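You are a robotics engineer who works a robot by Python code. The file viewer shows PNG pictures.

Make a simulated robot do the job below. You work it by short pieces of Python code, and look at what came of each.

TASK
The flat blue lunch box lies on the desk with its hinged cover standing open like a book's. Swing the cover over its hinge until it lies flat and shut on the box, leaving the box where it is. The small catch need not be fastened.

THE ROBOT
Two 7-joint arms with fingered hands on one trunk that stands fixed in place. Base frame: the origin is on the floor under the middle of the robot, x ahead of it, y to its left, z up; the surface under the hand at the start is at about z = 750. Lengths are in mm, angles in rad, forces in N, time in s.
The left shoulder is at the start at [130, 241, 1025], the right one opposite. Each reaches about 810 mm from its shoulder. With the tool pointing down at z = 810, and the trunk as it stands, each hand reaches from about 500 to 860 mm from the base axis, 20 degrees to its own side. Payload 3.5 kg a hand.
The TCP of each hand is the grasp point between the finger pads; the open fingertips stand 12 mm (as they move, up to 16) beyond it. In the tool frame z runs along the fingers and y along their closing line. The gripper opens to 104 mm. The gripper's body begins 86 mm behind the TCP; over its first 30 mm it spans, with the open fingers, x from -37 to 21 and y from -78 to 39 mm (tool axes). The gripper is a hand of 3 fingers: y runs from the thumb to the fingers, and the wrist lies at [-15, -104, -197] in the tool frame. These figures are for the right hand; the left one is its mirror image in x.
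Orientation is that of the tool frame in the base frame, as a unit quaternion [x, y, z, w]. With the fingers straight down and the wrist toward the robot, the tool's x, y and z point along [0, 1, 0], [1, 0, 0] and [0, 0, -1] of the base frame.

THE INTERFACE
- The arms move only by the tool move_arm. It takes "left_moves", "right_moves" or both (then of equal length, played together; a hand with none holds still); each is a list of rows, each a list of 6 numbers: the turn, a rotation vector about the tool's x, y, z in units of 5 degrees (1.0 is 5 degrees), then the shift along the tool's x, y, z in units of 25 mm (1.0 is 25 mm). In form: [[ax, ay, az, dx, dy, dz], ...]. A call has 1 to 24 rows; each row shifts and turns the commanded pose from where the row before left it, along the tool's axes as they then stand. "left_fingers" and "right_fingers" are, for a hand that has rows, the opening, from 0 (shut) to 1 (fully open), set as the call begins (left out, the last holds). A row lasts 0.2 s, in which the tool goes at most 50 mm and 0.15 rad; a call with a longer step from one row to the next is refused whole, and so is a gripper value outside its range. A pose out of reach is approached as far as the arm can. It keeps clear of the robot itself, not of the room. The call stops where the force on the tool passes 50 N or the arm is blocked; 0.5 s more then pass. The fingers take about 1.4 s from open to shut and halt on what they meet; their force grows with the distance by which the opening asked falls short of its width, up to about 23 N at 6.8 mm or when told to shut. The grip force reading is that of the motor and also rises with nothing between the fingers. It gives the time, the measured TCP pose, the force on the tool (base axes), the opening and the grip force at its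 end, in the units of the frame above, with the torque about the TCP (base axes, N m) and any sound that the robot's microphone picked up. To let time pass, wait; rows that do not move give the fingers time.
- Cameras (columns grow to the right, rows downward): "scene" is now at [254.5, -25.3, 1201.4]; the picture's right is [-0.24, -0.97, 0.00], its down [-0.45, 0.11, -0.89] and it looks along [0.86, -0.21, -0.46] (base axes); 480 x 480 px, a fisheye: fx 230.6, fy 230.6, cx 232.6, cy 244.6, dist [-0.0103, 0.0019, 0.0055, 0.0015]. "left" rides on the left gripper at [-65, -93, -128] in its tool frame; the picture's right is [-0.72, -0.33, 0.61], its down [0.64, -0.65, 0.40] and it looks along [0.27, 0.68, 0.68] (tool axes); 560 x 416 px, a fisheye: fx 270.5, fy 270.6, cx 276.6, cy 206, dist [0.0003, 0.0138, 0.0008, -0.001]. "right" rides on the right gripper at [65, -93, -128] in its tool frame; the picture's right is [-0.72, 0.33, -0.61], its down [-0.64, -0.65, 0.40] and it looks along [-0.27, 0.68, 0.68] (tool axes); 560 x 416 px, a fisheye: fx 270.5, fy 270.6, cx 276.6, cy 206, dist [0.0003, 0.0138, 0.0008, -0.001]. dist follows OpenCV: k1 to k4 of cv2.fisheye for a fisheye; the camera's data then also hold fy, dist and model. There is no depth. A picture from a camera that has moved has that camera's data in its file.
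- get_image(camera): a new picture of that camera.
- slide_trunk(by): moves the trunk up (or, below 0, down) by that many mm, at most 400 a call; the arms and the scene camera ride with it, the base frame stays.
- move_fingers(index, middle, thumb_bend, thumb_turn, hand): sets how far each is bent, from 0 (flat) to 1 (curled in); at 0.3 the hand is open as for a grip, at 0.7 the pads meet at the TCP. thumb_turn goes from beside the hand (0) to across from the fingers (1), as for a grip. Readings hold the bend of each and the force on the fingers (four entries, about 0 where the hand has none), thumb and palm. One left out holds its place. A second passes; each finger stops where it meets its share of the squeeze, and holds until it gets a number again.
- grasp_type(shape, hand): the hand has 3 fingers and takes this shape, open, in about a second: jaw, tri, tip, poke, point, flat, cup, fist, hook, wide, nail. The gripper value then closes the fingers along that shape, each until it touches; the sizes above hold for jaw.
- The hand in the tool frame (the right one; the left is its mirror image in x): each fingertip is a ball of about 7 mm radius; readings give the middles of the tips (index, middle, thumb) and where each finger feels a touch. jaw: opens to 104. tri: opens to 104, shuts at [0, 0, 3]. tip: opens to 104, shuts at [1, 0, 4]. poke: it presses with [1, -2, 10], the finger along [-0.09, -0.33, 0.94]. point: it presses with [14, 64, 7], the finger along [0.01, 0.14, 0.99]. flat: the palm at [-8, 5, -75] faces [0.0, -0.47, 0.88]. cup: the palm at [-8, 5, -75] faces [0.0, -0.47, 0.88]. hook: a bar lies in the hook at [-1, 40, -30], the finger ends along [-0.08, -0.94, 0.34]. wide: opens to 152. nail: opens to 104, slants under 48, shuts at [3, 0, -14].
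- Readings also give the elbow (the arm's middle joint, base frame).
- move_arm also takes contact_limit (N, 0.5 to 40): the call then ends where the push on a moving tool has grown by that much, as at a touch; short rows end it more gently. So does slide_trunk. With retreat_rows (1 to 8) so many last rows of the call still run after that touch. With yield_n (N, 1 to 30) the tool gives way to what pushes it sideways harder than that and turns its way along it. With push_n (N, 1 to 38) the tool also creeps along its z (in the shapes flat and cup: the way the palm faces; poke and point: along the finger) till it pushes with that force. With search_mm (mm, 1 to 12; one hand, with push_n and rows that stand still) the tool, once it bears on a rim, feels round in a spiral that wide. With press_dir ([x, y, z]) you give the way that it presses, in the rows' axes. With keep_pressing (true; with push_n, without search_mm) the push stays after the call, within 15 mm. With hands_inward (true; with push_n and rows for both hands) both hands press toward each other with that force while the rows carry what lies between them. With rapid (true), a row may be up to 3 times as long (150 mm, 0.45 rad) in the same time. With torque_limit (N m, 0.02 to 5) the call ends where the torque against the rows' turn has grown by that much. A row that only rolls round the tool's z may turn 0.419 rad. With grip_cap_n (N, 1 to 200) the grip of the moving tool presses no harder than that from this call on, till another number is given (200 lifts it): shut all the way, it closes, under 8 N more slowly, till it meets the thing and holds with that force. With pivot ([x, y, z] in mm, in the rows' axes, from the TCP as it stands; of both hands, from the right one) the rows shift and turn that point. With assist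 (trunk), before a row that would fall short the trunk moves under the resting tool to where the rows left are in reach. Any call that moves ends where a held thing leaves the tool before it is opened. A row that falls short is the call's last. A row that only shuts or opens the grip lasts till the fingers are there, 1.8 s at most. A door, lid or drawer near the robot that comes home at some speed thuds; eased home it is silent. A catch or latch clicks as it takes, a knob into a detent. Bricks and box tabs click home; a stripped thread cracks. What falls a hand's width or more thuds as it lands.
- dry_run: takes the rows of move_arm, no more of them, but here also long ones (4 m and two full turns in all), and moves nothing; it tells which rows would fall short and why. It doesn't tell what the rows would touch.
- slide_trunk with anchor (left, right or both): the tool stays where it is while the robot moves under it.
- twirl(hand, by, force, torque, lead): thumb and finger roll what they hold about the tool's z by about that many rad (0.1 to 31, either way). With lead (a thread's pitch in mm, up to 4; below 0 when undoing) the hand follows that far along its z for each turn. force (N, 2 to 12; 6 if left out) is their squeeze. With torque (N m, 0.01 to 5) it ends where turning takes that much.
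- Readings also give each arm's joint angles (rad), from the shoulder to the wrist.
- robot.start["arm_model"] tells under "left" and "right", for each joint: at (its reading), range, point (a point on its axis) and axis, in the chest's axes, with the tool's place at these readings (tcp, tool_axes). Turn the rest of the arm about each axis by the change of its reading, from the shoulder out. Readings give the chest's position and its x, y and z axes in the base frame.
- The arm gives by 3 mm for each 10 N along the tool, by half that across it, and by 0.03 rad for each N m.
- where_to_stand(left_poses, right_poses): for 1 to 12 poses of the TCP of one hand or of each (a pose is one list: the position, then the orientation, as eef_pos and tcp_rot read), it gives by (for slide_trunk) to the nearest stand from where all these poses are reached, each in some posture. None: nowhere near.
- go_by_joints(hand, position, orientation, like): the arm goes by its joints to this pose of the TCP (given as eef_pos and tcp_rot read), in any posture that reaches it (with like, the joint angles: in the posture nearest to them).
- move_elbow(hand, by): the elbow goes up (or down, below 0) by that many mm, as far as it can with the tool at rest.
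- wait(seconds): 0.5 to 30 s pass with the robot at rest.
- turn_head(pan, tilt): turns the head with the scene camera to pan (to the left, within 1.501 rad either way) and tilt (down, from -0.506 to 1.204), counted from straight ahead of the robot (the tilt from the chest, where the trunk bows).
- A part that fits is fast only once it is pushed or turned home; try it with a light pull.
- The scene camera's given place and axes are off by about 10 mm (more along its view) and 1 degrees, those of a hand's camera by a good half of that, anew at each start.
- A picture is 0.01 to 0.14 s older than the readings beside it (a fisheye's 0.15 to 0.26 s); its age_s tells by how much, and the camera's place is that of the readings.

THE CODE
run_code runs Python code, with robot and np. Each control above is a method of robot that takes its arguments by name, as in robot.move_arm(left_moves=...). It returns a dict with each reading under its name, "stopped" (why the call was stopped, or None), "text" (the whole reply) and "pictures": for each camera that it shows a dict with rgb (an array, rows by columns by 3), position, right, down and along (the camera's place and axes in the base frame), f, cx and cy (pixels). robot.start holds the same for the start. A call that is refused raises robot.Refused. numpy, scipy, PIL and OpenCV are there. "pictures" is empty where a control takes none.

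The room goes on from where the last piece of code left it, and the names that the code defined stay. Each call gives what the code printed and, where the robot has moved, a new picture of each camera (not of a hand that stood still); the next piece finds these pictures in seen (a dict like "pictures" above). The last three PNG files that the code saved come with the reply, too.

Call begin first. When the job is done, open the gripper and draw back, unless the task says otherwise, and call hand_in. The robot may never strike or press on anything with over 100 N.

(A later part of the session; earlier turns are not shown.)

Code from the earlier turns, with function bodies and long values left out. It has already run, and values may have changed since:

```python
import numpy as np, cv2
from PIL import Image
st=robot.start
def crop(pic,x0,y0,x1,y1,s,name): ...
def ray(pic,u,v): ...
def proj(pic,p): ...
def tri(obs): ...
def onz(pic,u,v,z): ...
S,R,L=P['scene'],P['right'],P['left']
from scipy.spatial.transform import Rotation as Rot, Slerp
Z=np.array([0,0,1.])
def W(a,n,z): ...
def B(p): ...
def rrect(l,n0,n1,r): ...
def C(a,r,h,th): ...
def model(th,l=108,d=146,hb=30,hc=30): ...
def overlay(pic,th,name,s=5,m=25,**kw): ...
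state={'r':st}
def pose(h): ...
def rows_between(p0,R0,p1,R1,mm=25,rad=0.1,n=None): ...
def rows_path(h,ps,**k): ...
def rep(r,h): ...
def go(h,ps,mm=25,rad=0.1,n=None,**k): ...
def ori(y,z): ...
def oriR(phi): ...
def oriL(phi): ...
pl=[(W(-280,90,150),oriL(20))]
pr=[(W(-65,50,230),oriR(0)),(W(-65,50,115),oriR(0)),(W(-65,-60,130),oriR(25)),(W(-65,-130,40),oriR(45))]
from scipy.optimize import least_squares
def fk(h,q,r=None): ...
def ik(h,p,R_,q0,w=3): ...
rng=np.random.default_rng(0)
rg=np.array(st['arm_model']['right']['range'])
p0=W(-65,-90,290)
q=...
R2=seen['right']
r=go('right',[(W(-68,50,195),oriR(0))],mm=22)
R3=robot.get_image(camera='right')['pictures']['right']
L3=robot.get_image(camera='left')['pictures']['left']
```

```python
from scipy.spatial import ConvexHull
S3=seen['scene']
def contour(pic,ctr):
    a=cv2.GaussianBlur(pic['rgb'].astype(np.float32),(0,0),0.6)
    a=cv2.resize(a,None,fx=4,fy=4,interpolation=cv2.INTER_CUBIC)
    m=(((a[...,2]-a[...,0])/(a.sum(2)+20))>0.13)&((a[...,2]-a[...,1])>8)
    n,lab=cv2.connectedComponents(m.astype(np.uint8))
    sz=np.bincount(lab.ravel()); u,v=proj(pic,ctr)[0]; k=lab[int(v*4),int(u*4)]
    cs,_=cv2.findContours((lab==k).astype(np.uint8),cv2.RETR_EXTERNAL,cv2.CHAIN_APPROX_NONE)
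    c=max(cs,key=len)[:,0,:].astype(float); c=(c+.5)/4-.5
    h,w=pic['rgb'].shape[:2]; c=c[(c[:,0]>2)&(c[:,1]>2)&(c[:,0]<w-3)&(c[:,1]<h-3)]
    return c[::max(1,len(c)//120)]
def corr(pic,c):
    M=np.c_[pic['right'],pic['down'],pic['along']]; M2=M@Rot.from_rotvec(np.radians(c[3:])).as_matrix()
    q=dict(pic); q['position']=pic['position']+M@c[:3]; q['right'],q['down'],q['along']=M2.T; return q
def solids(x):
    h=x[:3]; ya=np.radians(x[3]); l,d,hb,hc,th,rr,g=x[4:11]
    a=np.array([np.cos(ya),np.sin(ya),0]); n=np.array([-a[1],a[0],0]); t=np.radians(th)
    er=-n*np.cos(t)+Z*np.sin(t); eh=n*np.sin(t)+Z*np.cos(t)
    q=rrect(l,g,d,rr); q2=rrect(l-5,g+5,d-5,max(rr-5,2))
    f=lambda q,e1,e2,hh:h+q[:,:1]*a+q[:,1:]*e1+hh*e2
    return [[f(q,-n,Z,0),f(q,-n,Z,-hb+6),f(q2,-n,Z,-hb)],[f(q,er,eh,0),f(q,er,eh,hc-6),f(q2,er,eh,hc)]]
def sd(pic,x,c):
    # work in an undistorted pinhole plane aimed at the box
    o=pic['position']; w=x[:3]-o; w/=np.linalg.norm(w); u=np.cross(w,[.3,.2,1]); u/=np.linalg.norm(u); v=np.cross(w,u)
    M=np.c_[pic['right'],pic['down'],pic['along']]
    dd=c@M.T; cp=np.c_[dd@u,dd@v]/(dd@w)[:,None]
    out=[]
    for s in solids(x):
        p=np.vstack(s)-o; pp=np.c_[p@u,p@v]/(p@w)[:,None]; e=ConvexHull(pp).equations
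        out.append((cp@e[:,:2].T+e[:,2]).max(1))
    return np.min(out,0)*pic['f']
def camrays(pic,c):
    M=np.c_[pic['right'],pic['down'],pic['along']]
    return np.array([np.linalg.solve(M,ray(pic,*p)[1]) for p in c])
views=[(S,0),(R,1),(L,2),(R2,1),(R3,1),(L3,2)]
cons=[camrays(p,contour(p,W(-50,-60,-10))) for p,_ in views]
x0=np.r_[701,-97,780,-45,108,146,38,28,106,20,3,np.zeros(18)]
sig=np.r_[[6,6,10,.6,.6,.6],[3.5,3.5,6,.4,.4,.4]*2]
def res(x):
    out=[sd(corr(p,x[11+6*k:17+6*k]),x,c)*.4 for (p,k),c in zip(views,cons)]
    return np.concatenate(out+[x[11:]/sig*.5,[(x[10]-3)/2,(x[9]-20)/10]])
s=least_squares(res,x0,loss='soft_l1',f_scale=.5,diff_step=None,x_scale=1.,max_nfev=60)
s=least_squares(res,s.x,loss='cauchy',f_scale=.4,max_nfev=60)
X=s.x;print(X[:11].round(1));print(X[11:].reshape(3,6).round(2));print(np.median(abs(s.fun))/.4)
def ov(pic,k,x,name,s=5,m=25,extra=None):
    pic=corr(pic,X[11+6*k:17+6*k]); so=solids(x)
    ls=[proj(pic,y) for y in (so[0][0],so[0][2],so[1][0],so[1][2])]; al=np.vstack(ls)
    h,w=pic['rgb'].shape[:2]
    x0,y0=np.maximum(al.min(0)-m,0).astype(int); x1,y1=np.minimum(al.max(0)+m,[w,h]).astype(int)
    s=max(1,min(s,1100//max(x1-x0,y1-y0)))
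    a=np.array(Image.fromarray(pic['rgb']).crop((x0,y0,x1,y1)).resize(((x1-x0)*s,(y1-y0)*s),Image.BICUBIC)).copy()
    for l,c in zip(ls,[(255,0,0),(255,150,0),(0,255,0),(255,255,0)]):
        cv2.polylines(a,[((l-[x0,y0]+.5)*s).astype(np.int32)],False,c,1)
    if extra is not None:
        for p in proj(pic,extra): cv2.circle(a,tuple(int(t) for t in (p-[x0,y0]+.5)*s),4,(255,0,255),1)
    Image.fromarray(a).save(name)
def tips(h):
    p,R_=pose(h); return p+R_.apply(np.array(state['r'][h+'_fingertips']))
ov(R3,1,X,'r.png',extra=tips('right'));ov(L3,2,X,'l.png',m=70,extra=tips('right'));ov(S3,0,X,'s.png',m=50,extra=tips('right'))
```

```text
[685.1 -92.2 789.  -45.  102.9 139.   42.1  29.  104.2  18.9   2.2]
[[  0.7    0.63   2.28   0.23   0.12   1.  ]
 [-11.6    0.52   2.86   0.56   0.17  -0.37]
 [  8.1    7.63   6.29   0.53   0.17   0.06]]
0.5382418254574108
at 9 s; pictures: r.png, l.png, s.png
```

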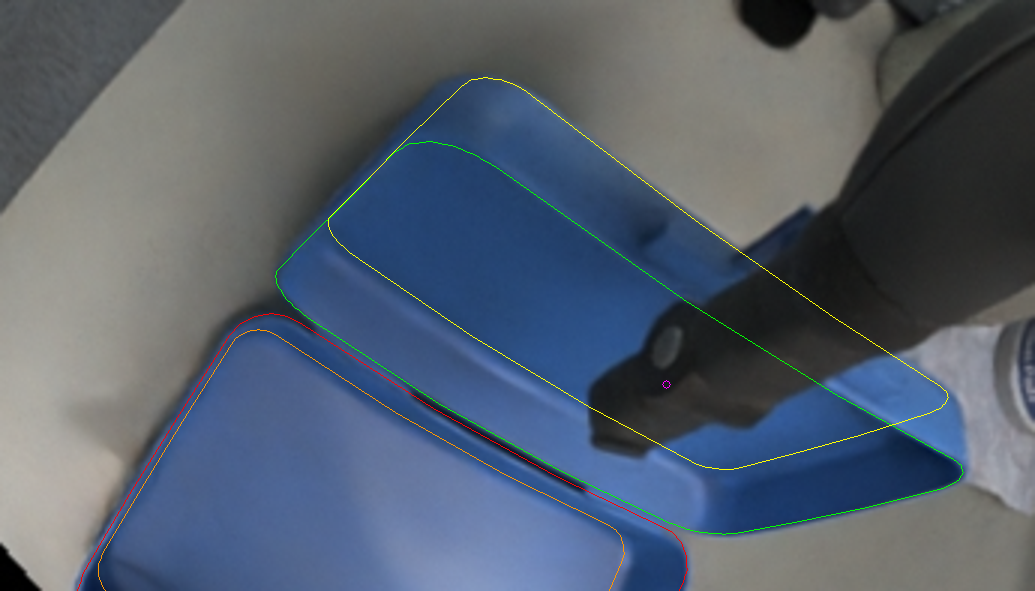

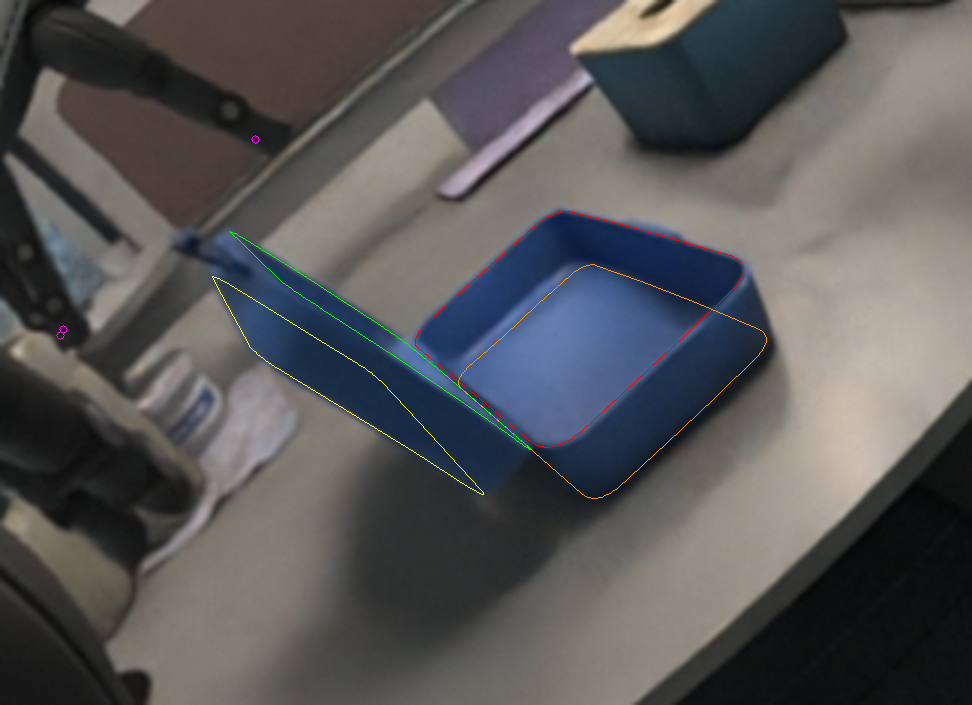

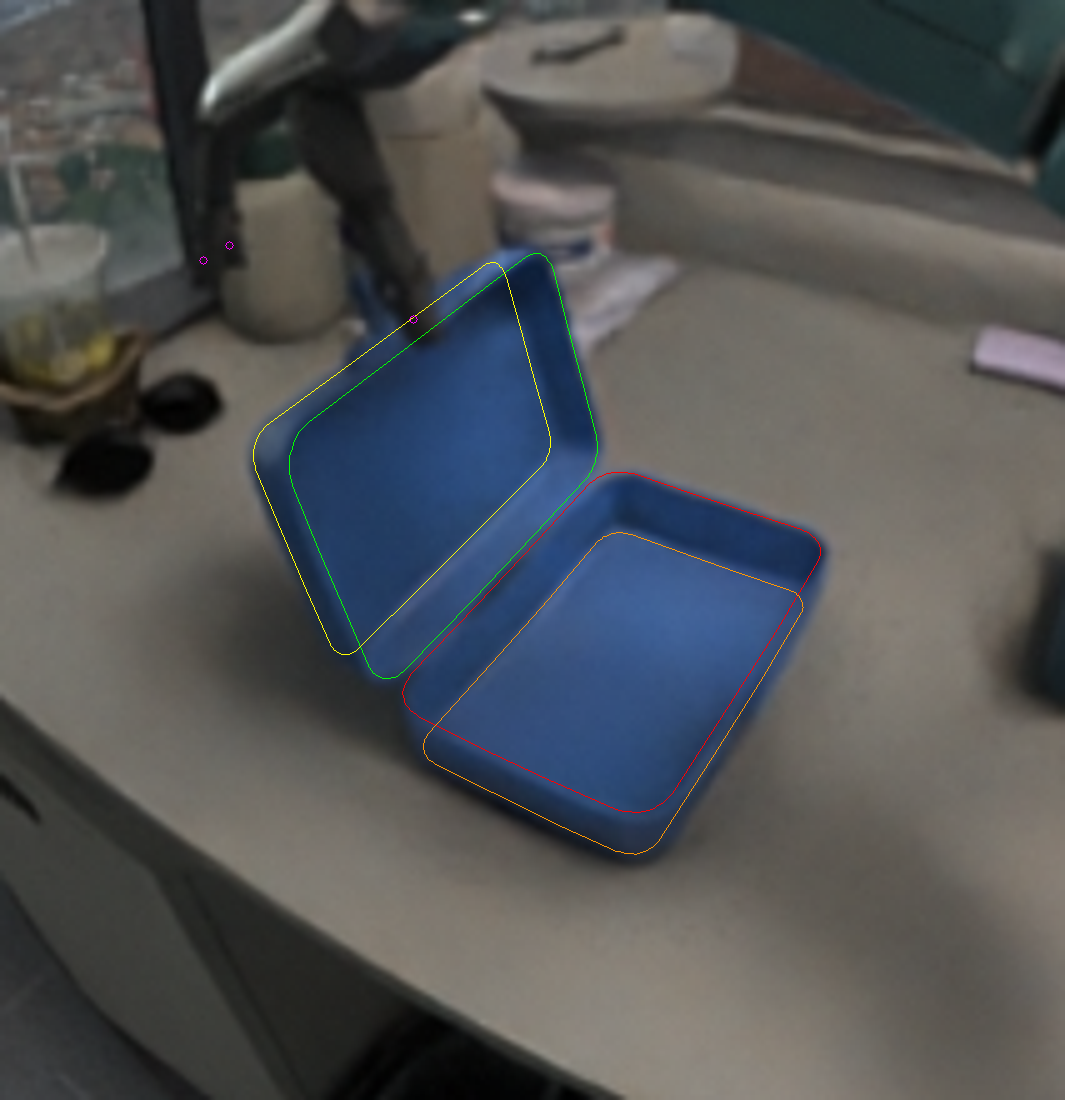

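```python
H=np.array([686.,-93,788]); a0=-66
def cage(th,phi,r=110,h=16): return (C(a0,r,h,th),oriR(phi))
print(B(cage(104,0)[0]))
r=go('right',[(W(a0,48,165),oriR(0))],mm=15,right_fingers=0.72)
r=go('right',[(W(a0,44,106),oriR(0))],mm=6,contact_limit=3)
print(r['right_fingertips'])
def look(th,m=70):
    global LL,RR
    LL=robot.get_image(camera='left')['pictures']['left']; RR=robot.get_image(camera='right')['pictures']['right']
    x=X.copy();x[8]=th
    ov(LL,2,x,'l.png',m=m,extra=tips('right'))
look(104)
```

```text
[-66.   42.1 102.9]
stop None t 10.0 right pos [673.5, -12.7, 951.4] box [-65.6  47.9 163.4] q [0.383, 0.924, -0.001, 0.004] F [0.3, -0.1, 0.0] w 76.5 ff [0.1, 0.0, 0.0, 0.1, 0.0, 0.0]
["right joints allow a turn about the tool's z of: [1.745, -0.698]"]
stop None t 12.7 right pos [669.7, -11.1, 893.5] box [-69.4  46.4 105.5] q [0.382, 0.924, 0.001, -0.002] F [0.0, -0.1, -0.8] w 76.4 ff [0.0, 0.1, 0.0, 0.0, 0.1, 0.0]
["right joints allow a turn about the tool's z of: [1.92, -0.873]"]
[[5.8, 44.9, 4.4], [-11.0, 43.8, 4.5], [0.0, -44.7, 3.1]]
at 13 s; pictures: scene, right, l.png
```

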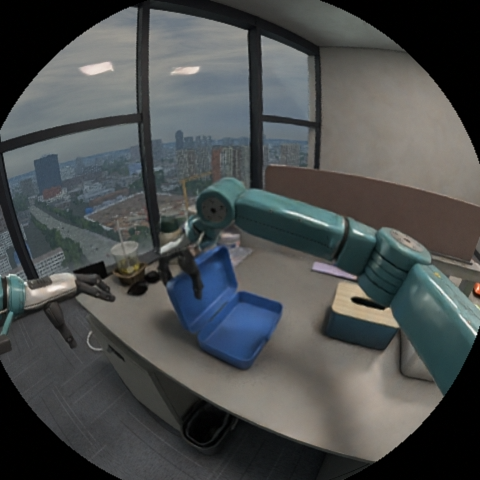

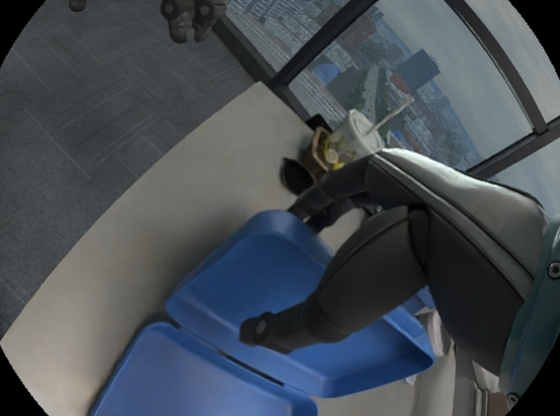

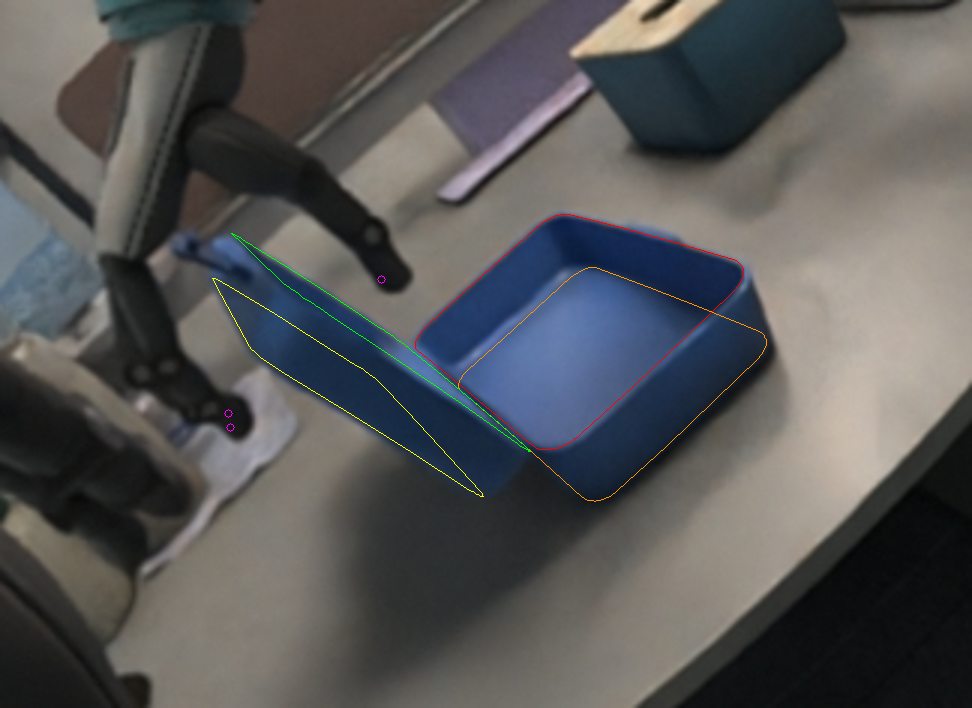

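```python
r=go('right',[cage(104,0)],n=3,right_fingers=0.44)
def phi_of(th): return float(np.interp(th,[10,45,85,104],[45,30,7,0]))
r=go('right',[cage(t,phi_of(t)) for t in np.arange(102,81,-2)],n=1,contact_limit=4)
print(r['right_fingertips'],r['right_elbow'])
look(87)
```

```text
stop None t 13.8 right pos [667.6, -18.4, 890.6] box [-65.8  39.7 102.6] q [0.382, 0.924, 0.001, -0.002] F [0.9, 0.5, -0.2] w 44.1 ff [0.1, 0.0, 0.0, 0.1, 0.1, 0.1]
["right joints allow a turn about the tool's z of: [1.92, -0.873]"]
stop None t 16.5 right pos [639.8, -44.8, 900.5] box [-66.8   1.4 112.5] q [0.385, 0.92, 0.069, 0.03] F [0.6, 0.2, -0.6] w 45.2 ff [0.1, 0.0, 0.0, 0.0, 0.0, 0.1]
["right joints allow a turn about the tool's z of: [2.618, -1.396]"]
[[6.2, 30.6, 3.8], [-10.8, 29.5, 4.0], [0.3, -30.9, 2.8]] [399.4, -377.3, 1025.1]
at 17 s; pictures: scene, right, l.png
```

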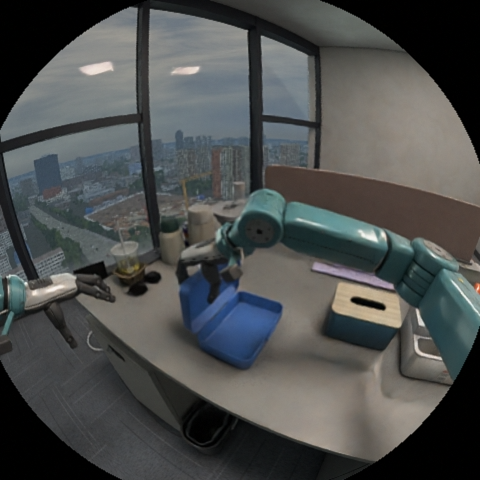

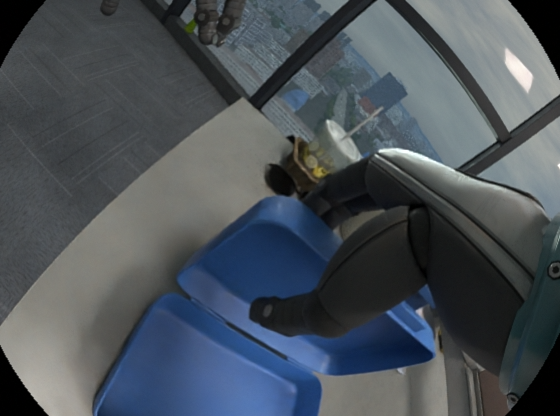

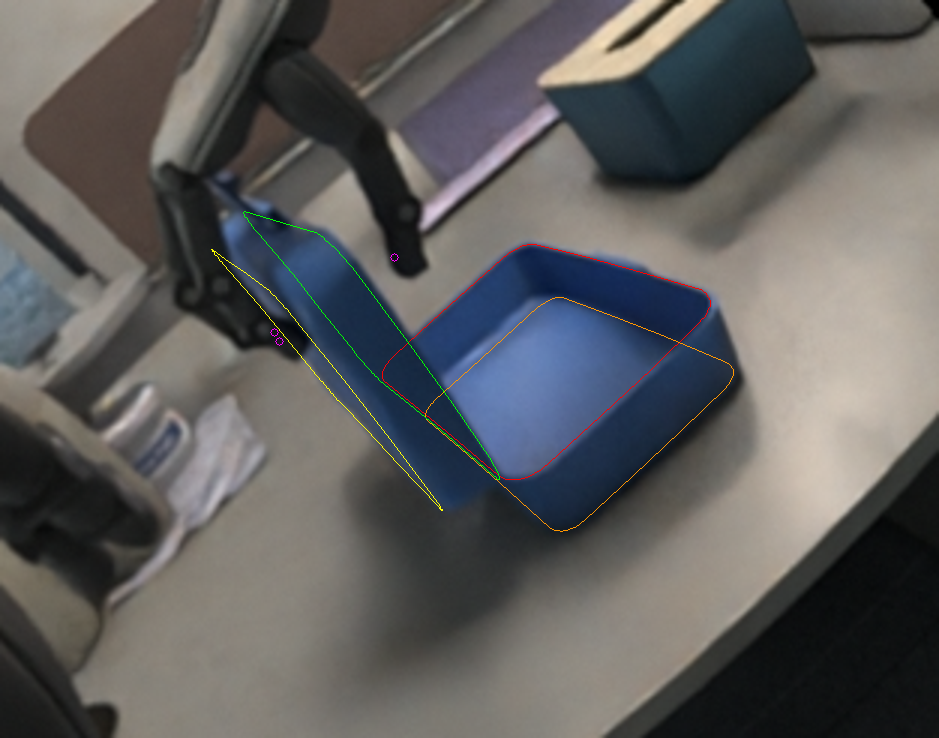

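```python
r=go('right',[cage(t,phi_of(t)) for t in np.arange(80,51,-2)],n=1,contact_limit=4)
print(r['right_fingertips'],r['right_elbow'],r['right_joint angles'])
look(55)
```

```text
stop None t 19.9 right pos [600.6, -87.8, 885.4] box [-64.1 -56.7  97.4] q [0.373, 0.9, 0.207, 0.089] F [-0.4, 0.3, 0.7] w 45.3 ff [0.0, 0.0, 0.1, 0.0, 0.2, 0.1]
["right joints allow a turn about the tool's z of: [2.443, -0.175]"]
[[6.2, 30.6, 3.8], [-10.8, 29.5, 4.0], [0.3, -30.9, 2.8]] [335.8, -458.2, 983.0] [1.642, 0.899, -1.297, 2.039, 1.005, -0.689, 0.52]
at 20 s; pictures: scene, right, l.png
```

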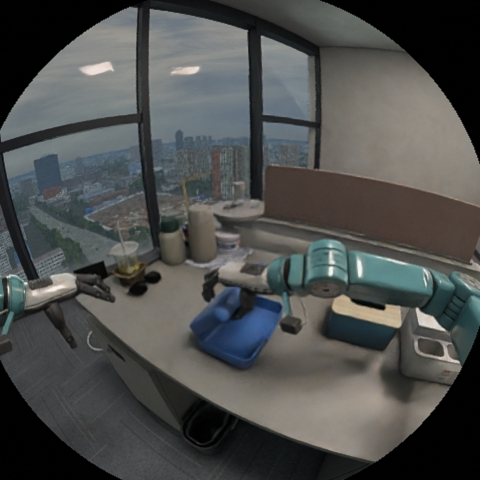

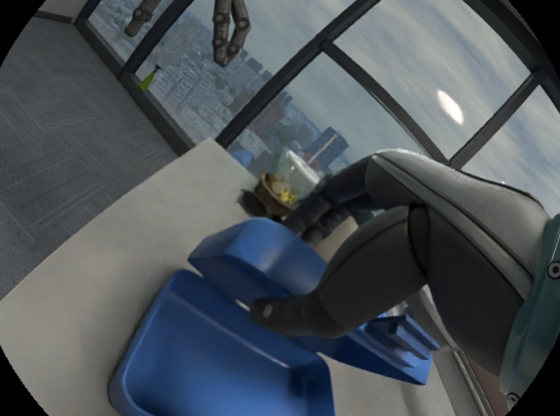

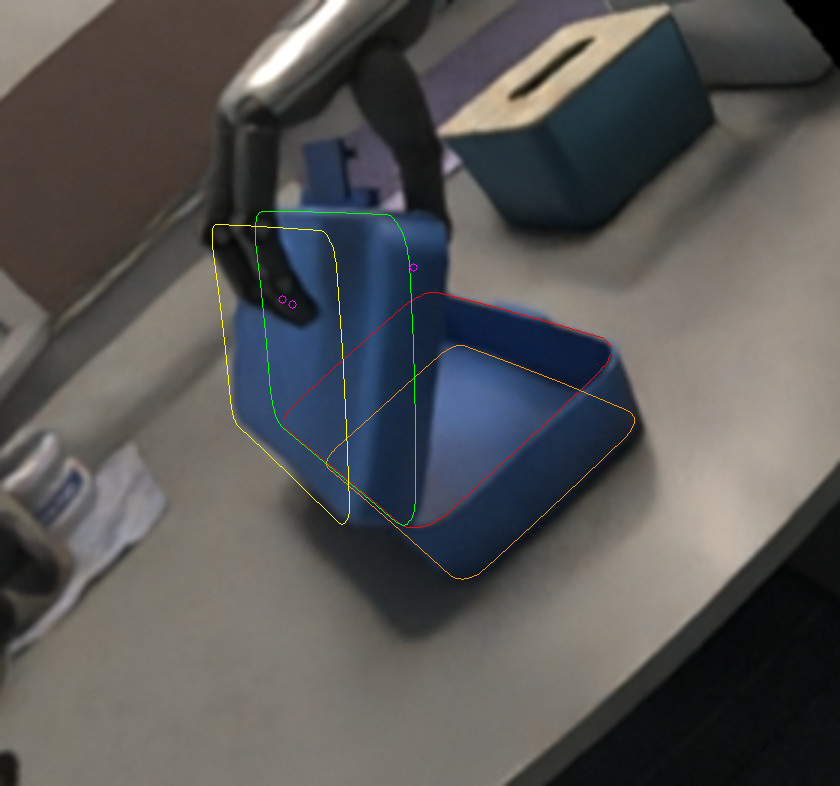

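```python
def cc(p,k): return corr(p,X[11+6*k:17+6*k])
Sc,Rc,Lc=cc(S,0),cc(R,1),cc(L,2)
print('tissue top corners',B(tri([(Sc,(330,311)),(Rc,(212,272))])[0]),B(tri([(Sc,(398,328)),(Rc,(236,362))])[0]))
print('white box',B(tri([(Sc,(413,353)),(Rc,(200,397))])[0]), 'base',B(onz(Sc,402,374,747)),B(onz(Sc,450,385,747)))
def fit_th(pics,th0,free=False):
    cs=[(cc(p,k),camrays(p,contour(p,W(-95,-70,-20)))) for p,k in pics]
    def f(y):
        x=X.copy();x[8]=y[0]
        if free: x[0]+=y[1];x[1]+=y[2];x[3]+=y[3]
        return np.concatenate([sd(p,x,c) for p,c in cs])
    s=least_squares(f,[th0]+([0.,0,0] if free else []),loss='cauchy',f_scale=1.);return s.x.round(1)
print(fit_th([(LL,2),(RR,1)],48))
ps=[cage(t,phi_of(t)) for t in np.arange(50,25,-2)]
print(robot.dry_run(right_moves=rows_path('right',ps+[cage(10,45),(W(a0,-170,35),oriR(48))],n=1))['text'])
r=go('right',ps,n=1,contact_limit=4)
print(r['right_fingertips'],r['right_elbow'],B(r['right_elbow']),r['right_joint angles'])
look(22)
print(fit_th([(LL,2)],22))
```

```text
tissue top corners [  73.8 -263.    48.4] [  63.4 -427.4   61.9]
white box [ -19.  -455.    77.7] base [  19.  -498.4  -41. ] [  14.6 -649.2  -41. ]
[46.8]
every row is in reach
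right fingertips at the last pose, as now bent (base frame): [[531.0, -145.0, 842.0], [543.0, -157.0, 842.0], [506.0, -178.0, 798.0]]
stop None t 23.1 right pos [573.7, -109.0, 850.7] box [-68.1 -90.7  62.7] q [0.361, 0.874, 0.302, 0.122] F [-0.2, -0.2, 0.7] w 45.5 ff [0.0, 0.0, 0.0, 0.0, 0.5, 0.0]
["right joints allow a turn about the tool's z of: [2.269, -0.175]"]
[[6.2, 30.6, 3.8], [-10.8, 29.5, 4.0], [0.3, -30.9, 2.8]] [277.3, -492.7, 936.2] [  -6.4 -571.6  148.2] [1.285, 1.065, -1.166, 2.171, 0.593, -0.398, 0.705]
[23.4]
at 23 s; pictures: scene, right, l.png
```

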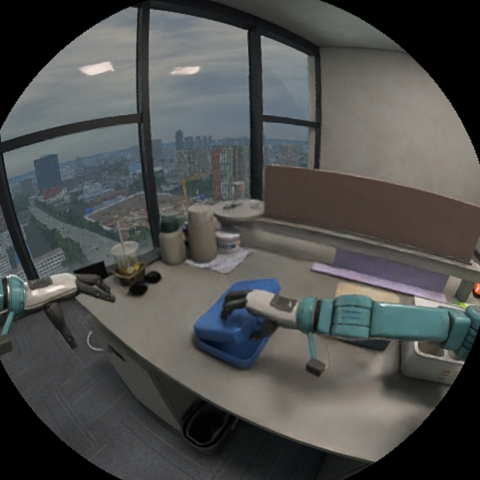

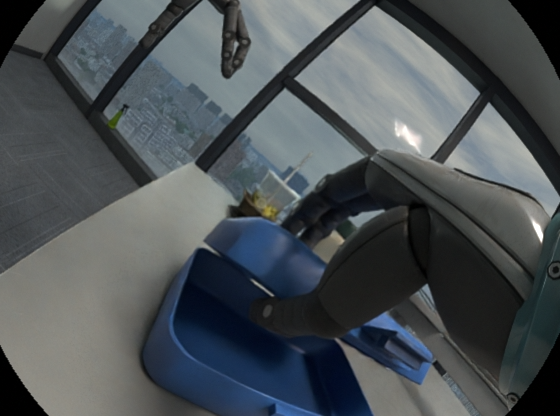

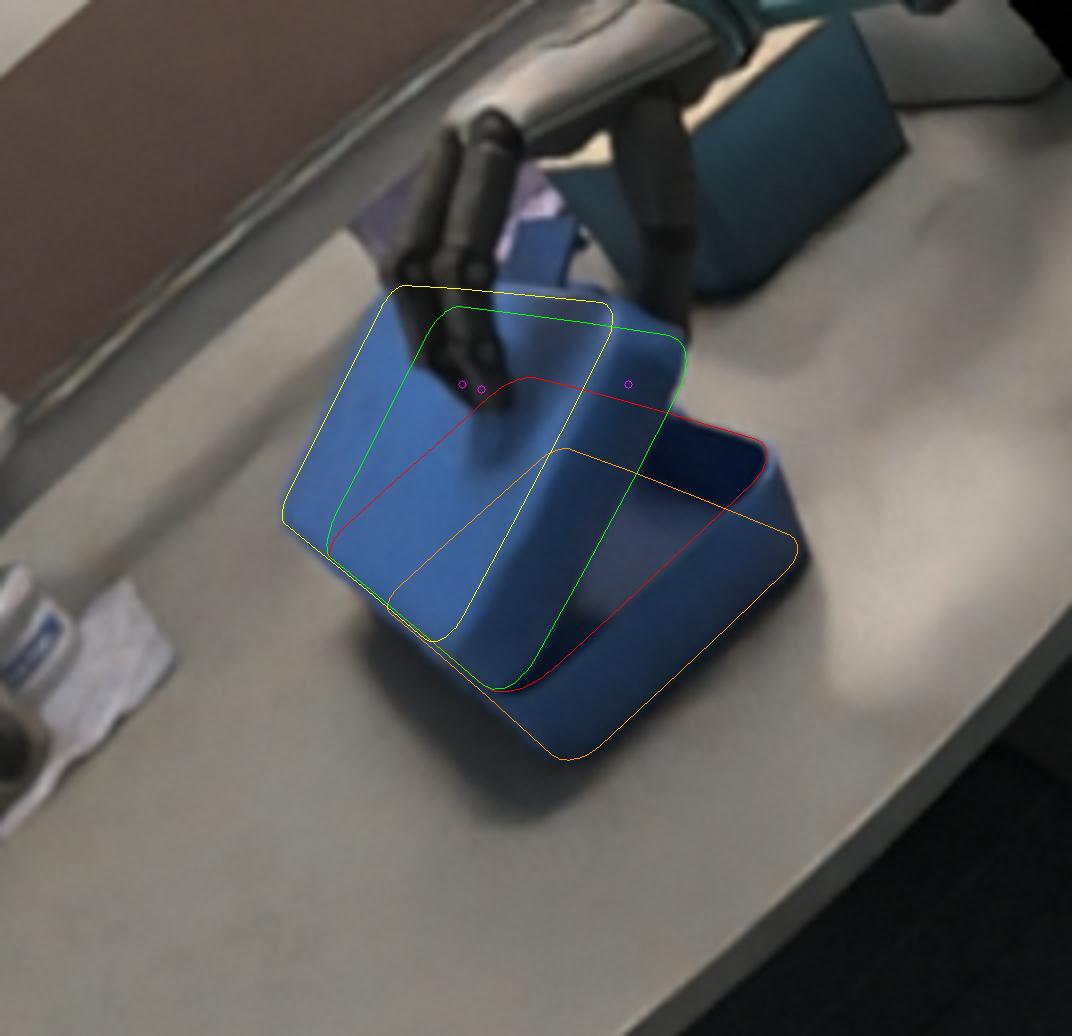

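```python
r=robot.move_elbow(hand='right',by=80);rep(r,'right')
print(r['right_elbow'],B(r['right_elbow']),r['right_joint angles'])
print([B(t) for t in tips('right')])
look(23)
```

```text
stop None t 24.5 right pos [573.4, -109.7, 850.3] box [-67.8 -91.4  62.3] q [0.362, 0.874, 0.302, 0.121] F [-1.1, -0.1, -0.8] w 46.3 ff [0.0, 0.0, 0.0, 0.0, 0.5, 0.0]
[297.8, -494.8, 1016.1] [   9.6 -558.6  228.1] [1.868, 1.077, -1.868, 2.164, -0.105, -0.312, 1.581]
[array([-74. , -65. ,  78.2]), array([-57. , -65.7,  77.2]), array([ -68.2, -114.1,   41.1])]
at 25 s; pictures: scene, l.png
```

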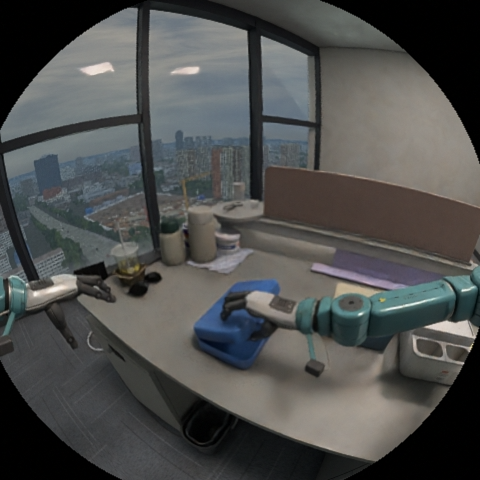

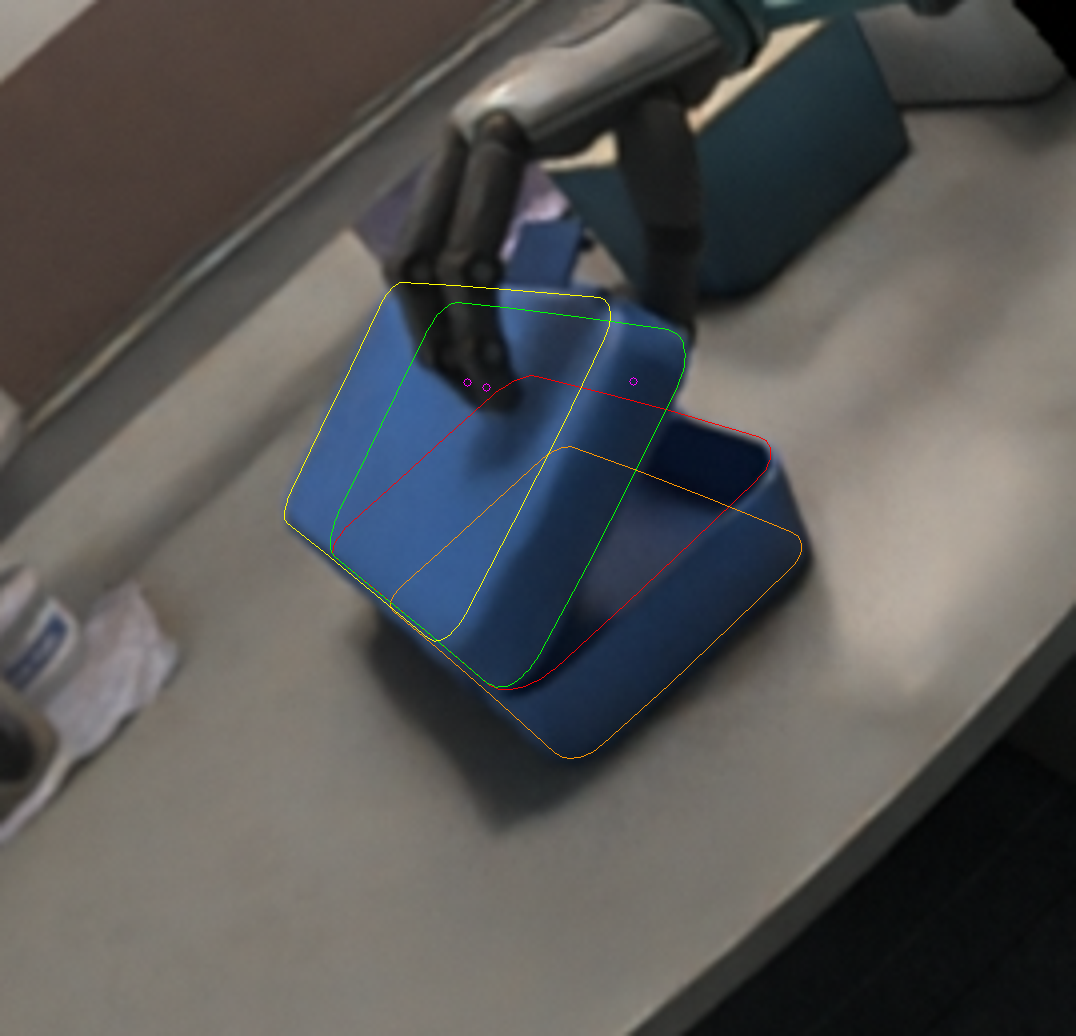

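```python
def by_thumb(n,z,phi,t=(0,-35,3)):
    R_=oriR(phi); return (W(a0,n,z)-R_.apply(t),R_)
r=go('right',[by_thumb(-116,39,39),by_thumb(-124,24,42),by_thumb(-129,15,45)],mm=3.5,rad=0.02,contact_limit=3,right_fingers=0.52)
print(r['right_fingertips'],B(r['right_elbow']),r['right_joint angles'])
print([B(t) for t in tips('right')])
look(12)
crop(RR,130,200,450,416,3,'r.png')
print(fit_th([(LL,2)],12))
```

```text
stop None t 26.7 right pos [563.8, -121.9, 828.9] box [ -66.  -106.8   40.9] q [0.353, 0.853, 0.354, 0.147] F [0.7, -0.3, -0.2] w 54.2 ff [0.0, 0.1, 0.0, 0.0, 0.5, 0.1]
["right joints allow a turn about the tool's z of: [2.443, -4.887]"]
[[6.5, 34.5, 4.0], [-11.2, 33.8, 3.9], [0.7, -34.4, 2.7]] [  -7.6 -591.   171.3] [1.377, 1.147, -1.473, 2.157, -0.546, -0.25, 1.78]
[array([-72.5, -79.7,  62.5]), array([-54.8, -80.2,  62.1]), array([ -66.6, -129.2,   14.6])]
[9.9]
at 27 s; pictures: scene, right, l.png, r.png
```

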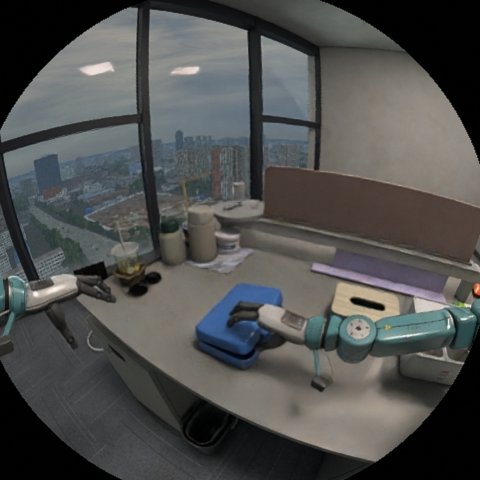

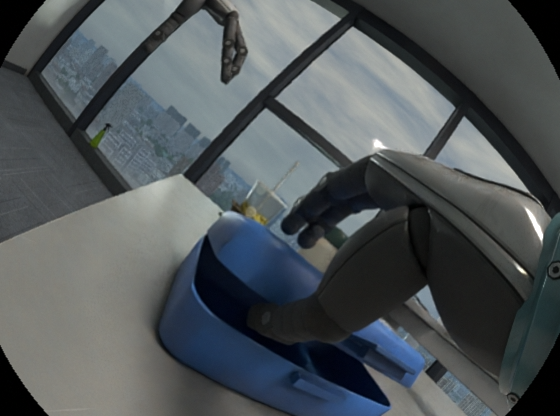

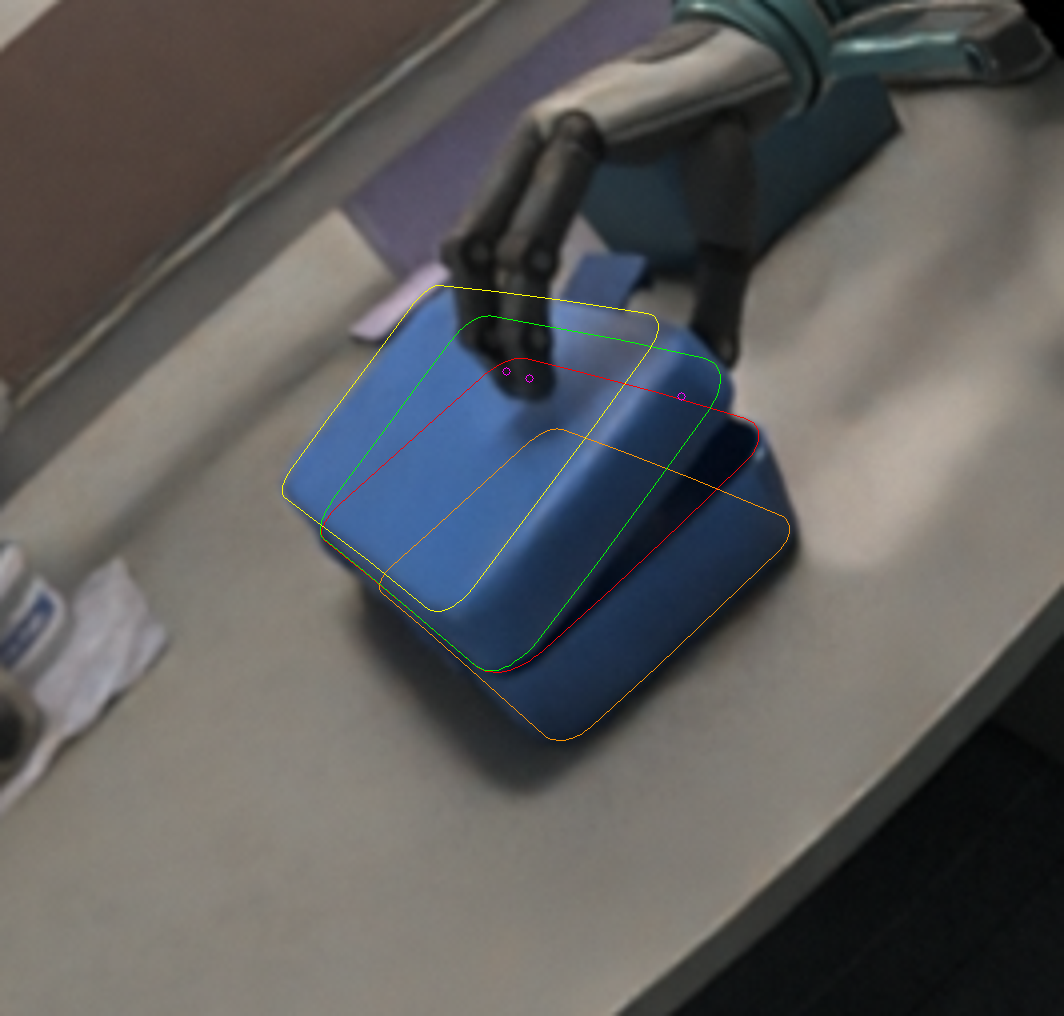

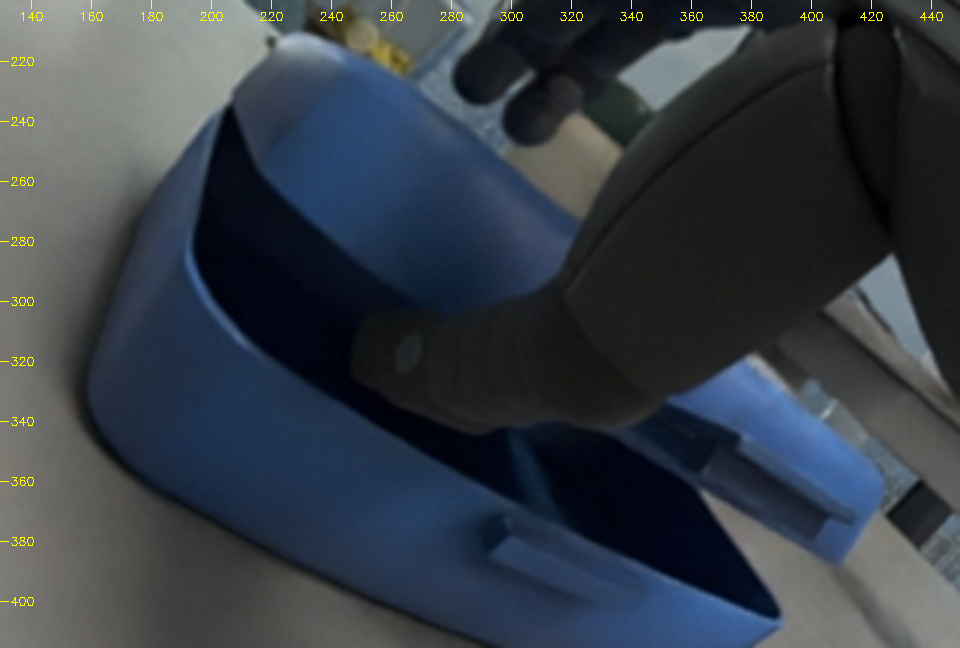

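```python
r=robot.move_elbow(hand='right',by=40);rep(r,'right')
r=go('right',[by_thumb(-141,13,45)],mm=2,rad=0.02,contact_limit=3)
print(B(r['right_elbow']),r['right_joint angles'])
print([B(t) for t in tips('right')])
look(6)
crop(RR,130,200,450,416,3,'r.png')
print(fit_th([(LL,2)],7))
```

```text
stop None t 28.0 right pos [565.5, -121.8, 829.3] box [ -64.8 -105.6   41.3] q [0.354, 0.853, 0.354, 0.147] F [0.1, -0.5, -0.7] w 55.4 ff [0.0, 0.0, 0.1, 0.0, 0.5, 0.1]
stop None t 29.7 right pos [554.2, -130.0, 828.8] box [ -67.  -119.4   40.8] q [0.353, 0.853, 0.355, 0.147] F [0.2, 0.5, -1.0] w 53.7 ff [0.0, 0.0, 0.0, 0.1, 0.5, 0.0]
["right joints allow a turn about the tool's z of: [2.443, -0.175]"]
[  -1.8 -589.1  205.1] [1.71, 1.175, -1.871, 2.189, -0.887, -0.344, 2.19]
[array([-73.6, -92.2,  62.5]), array([-55.9, -92.8,  62. ]), array([ -66.3, -142.5,   13.9])]
[5.9]
at 30 s; pictures: scene, right, l.png, r.png
```

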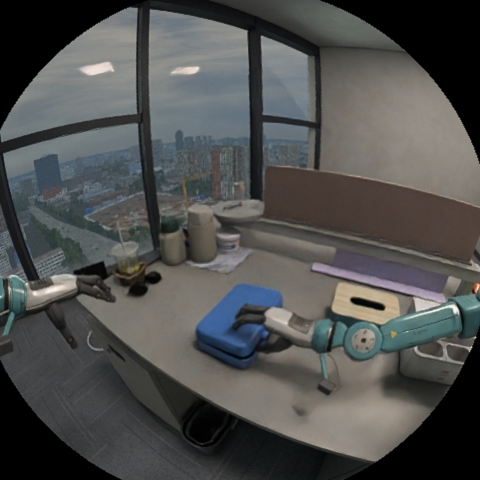

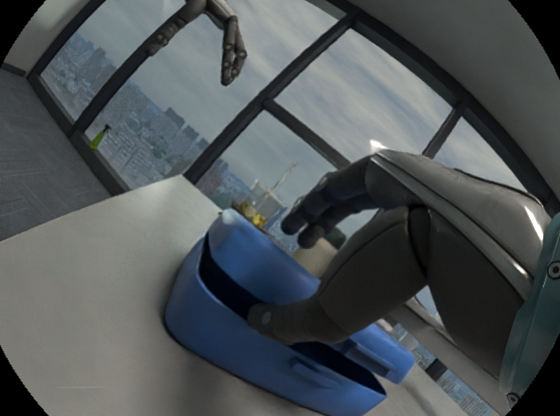

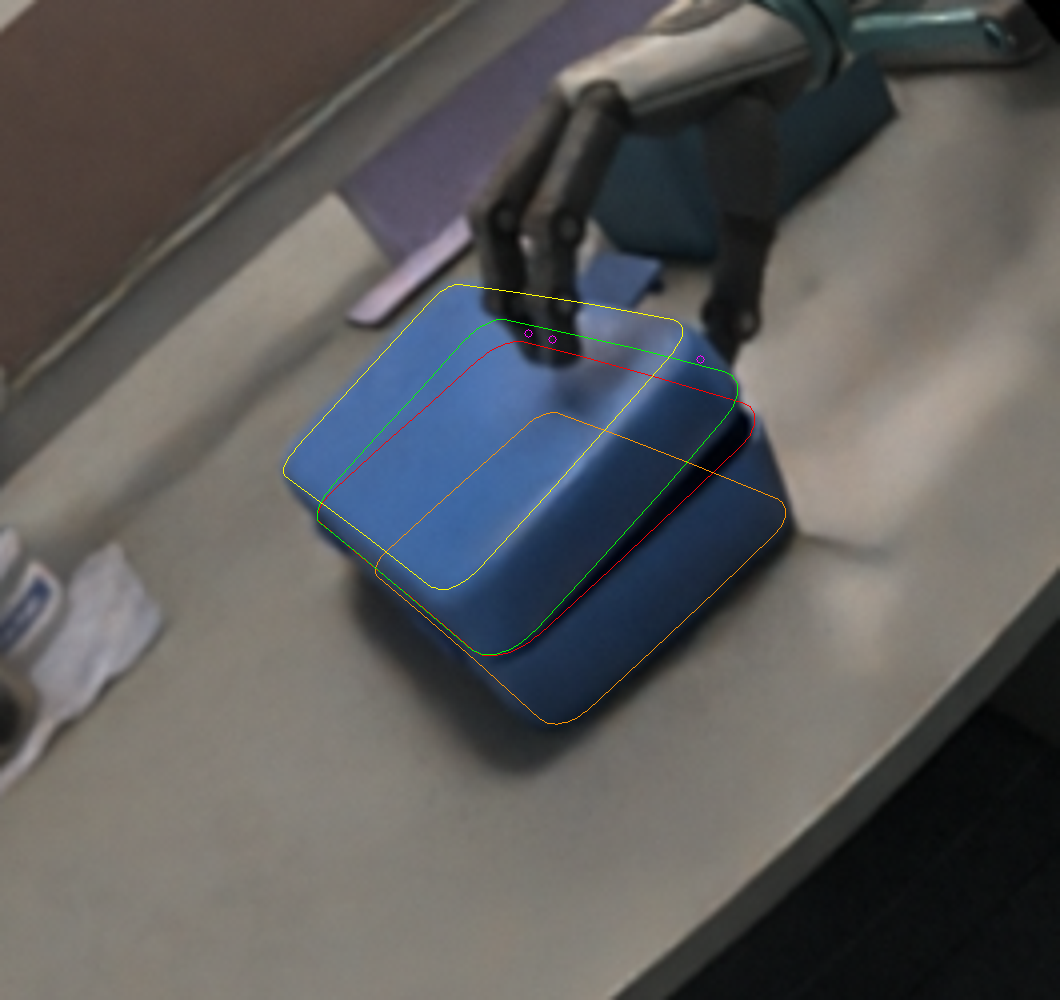

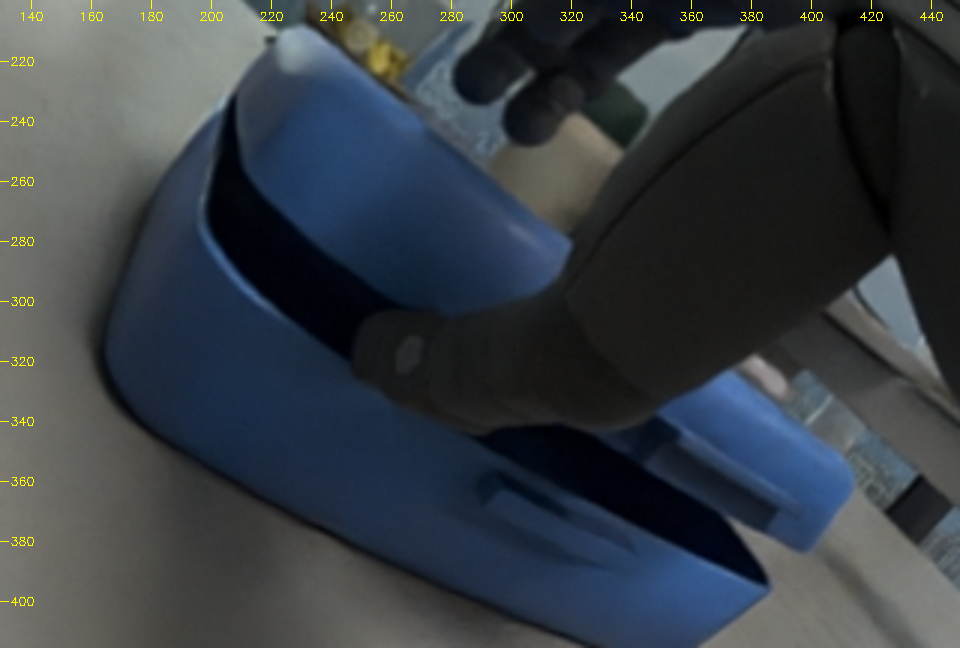

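```python
r=go('right',[by_thumb(-147,10,45),by_thumb(-153,7,45),by_thumb(-163,8,44)],mm=1.5,rad=0.02,contact_limit=3)
print(B(r['right_elbow']),r['right_joint angles'])
print([B(t) for t in tips('right')])
look(0)
crop(RR,130,200,450,416,3,'r.png')
print(fit_th([(LL,2)],2))
```

```text
stop None t 33.5 right pos [541.4, -145.5, 822.6] box [ -65.1 -139.4   34.6] q [0.355, 0.856, 0.347, 0.144] F [0.1, 0.7, 0.7] w 53.5 ff [0.0, 0.1, 0.0, 0.0, 0.1, 0.0]
["right joints allow a turn about the tool's z of: [2.443, 0.0]", 'heard: thud']
[ -10.  -606.5  208.6] [1.676, 1.244, -1.854, 2.22, -0.925, -0.307, 2.201]
[array([ -71.6, -111.8,   55.8]), array([ -53.9, -112.4,   55.3]), array([ -64.4, -163. ,    8.2])]
[-0.4]
at 34 s; pictures: scene, right, l.png, r.png
```

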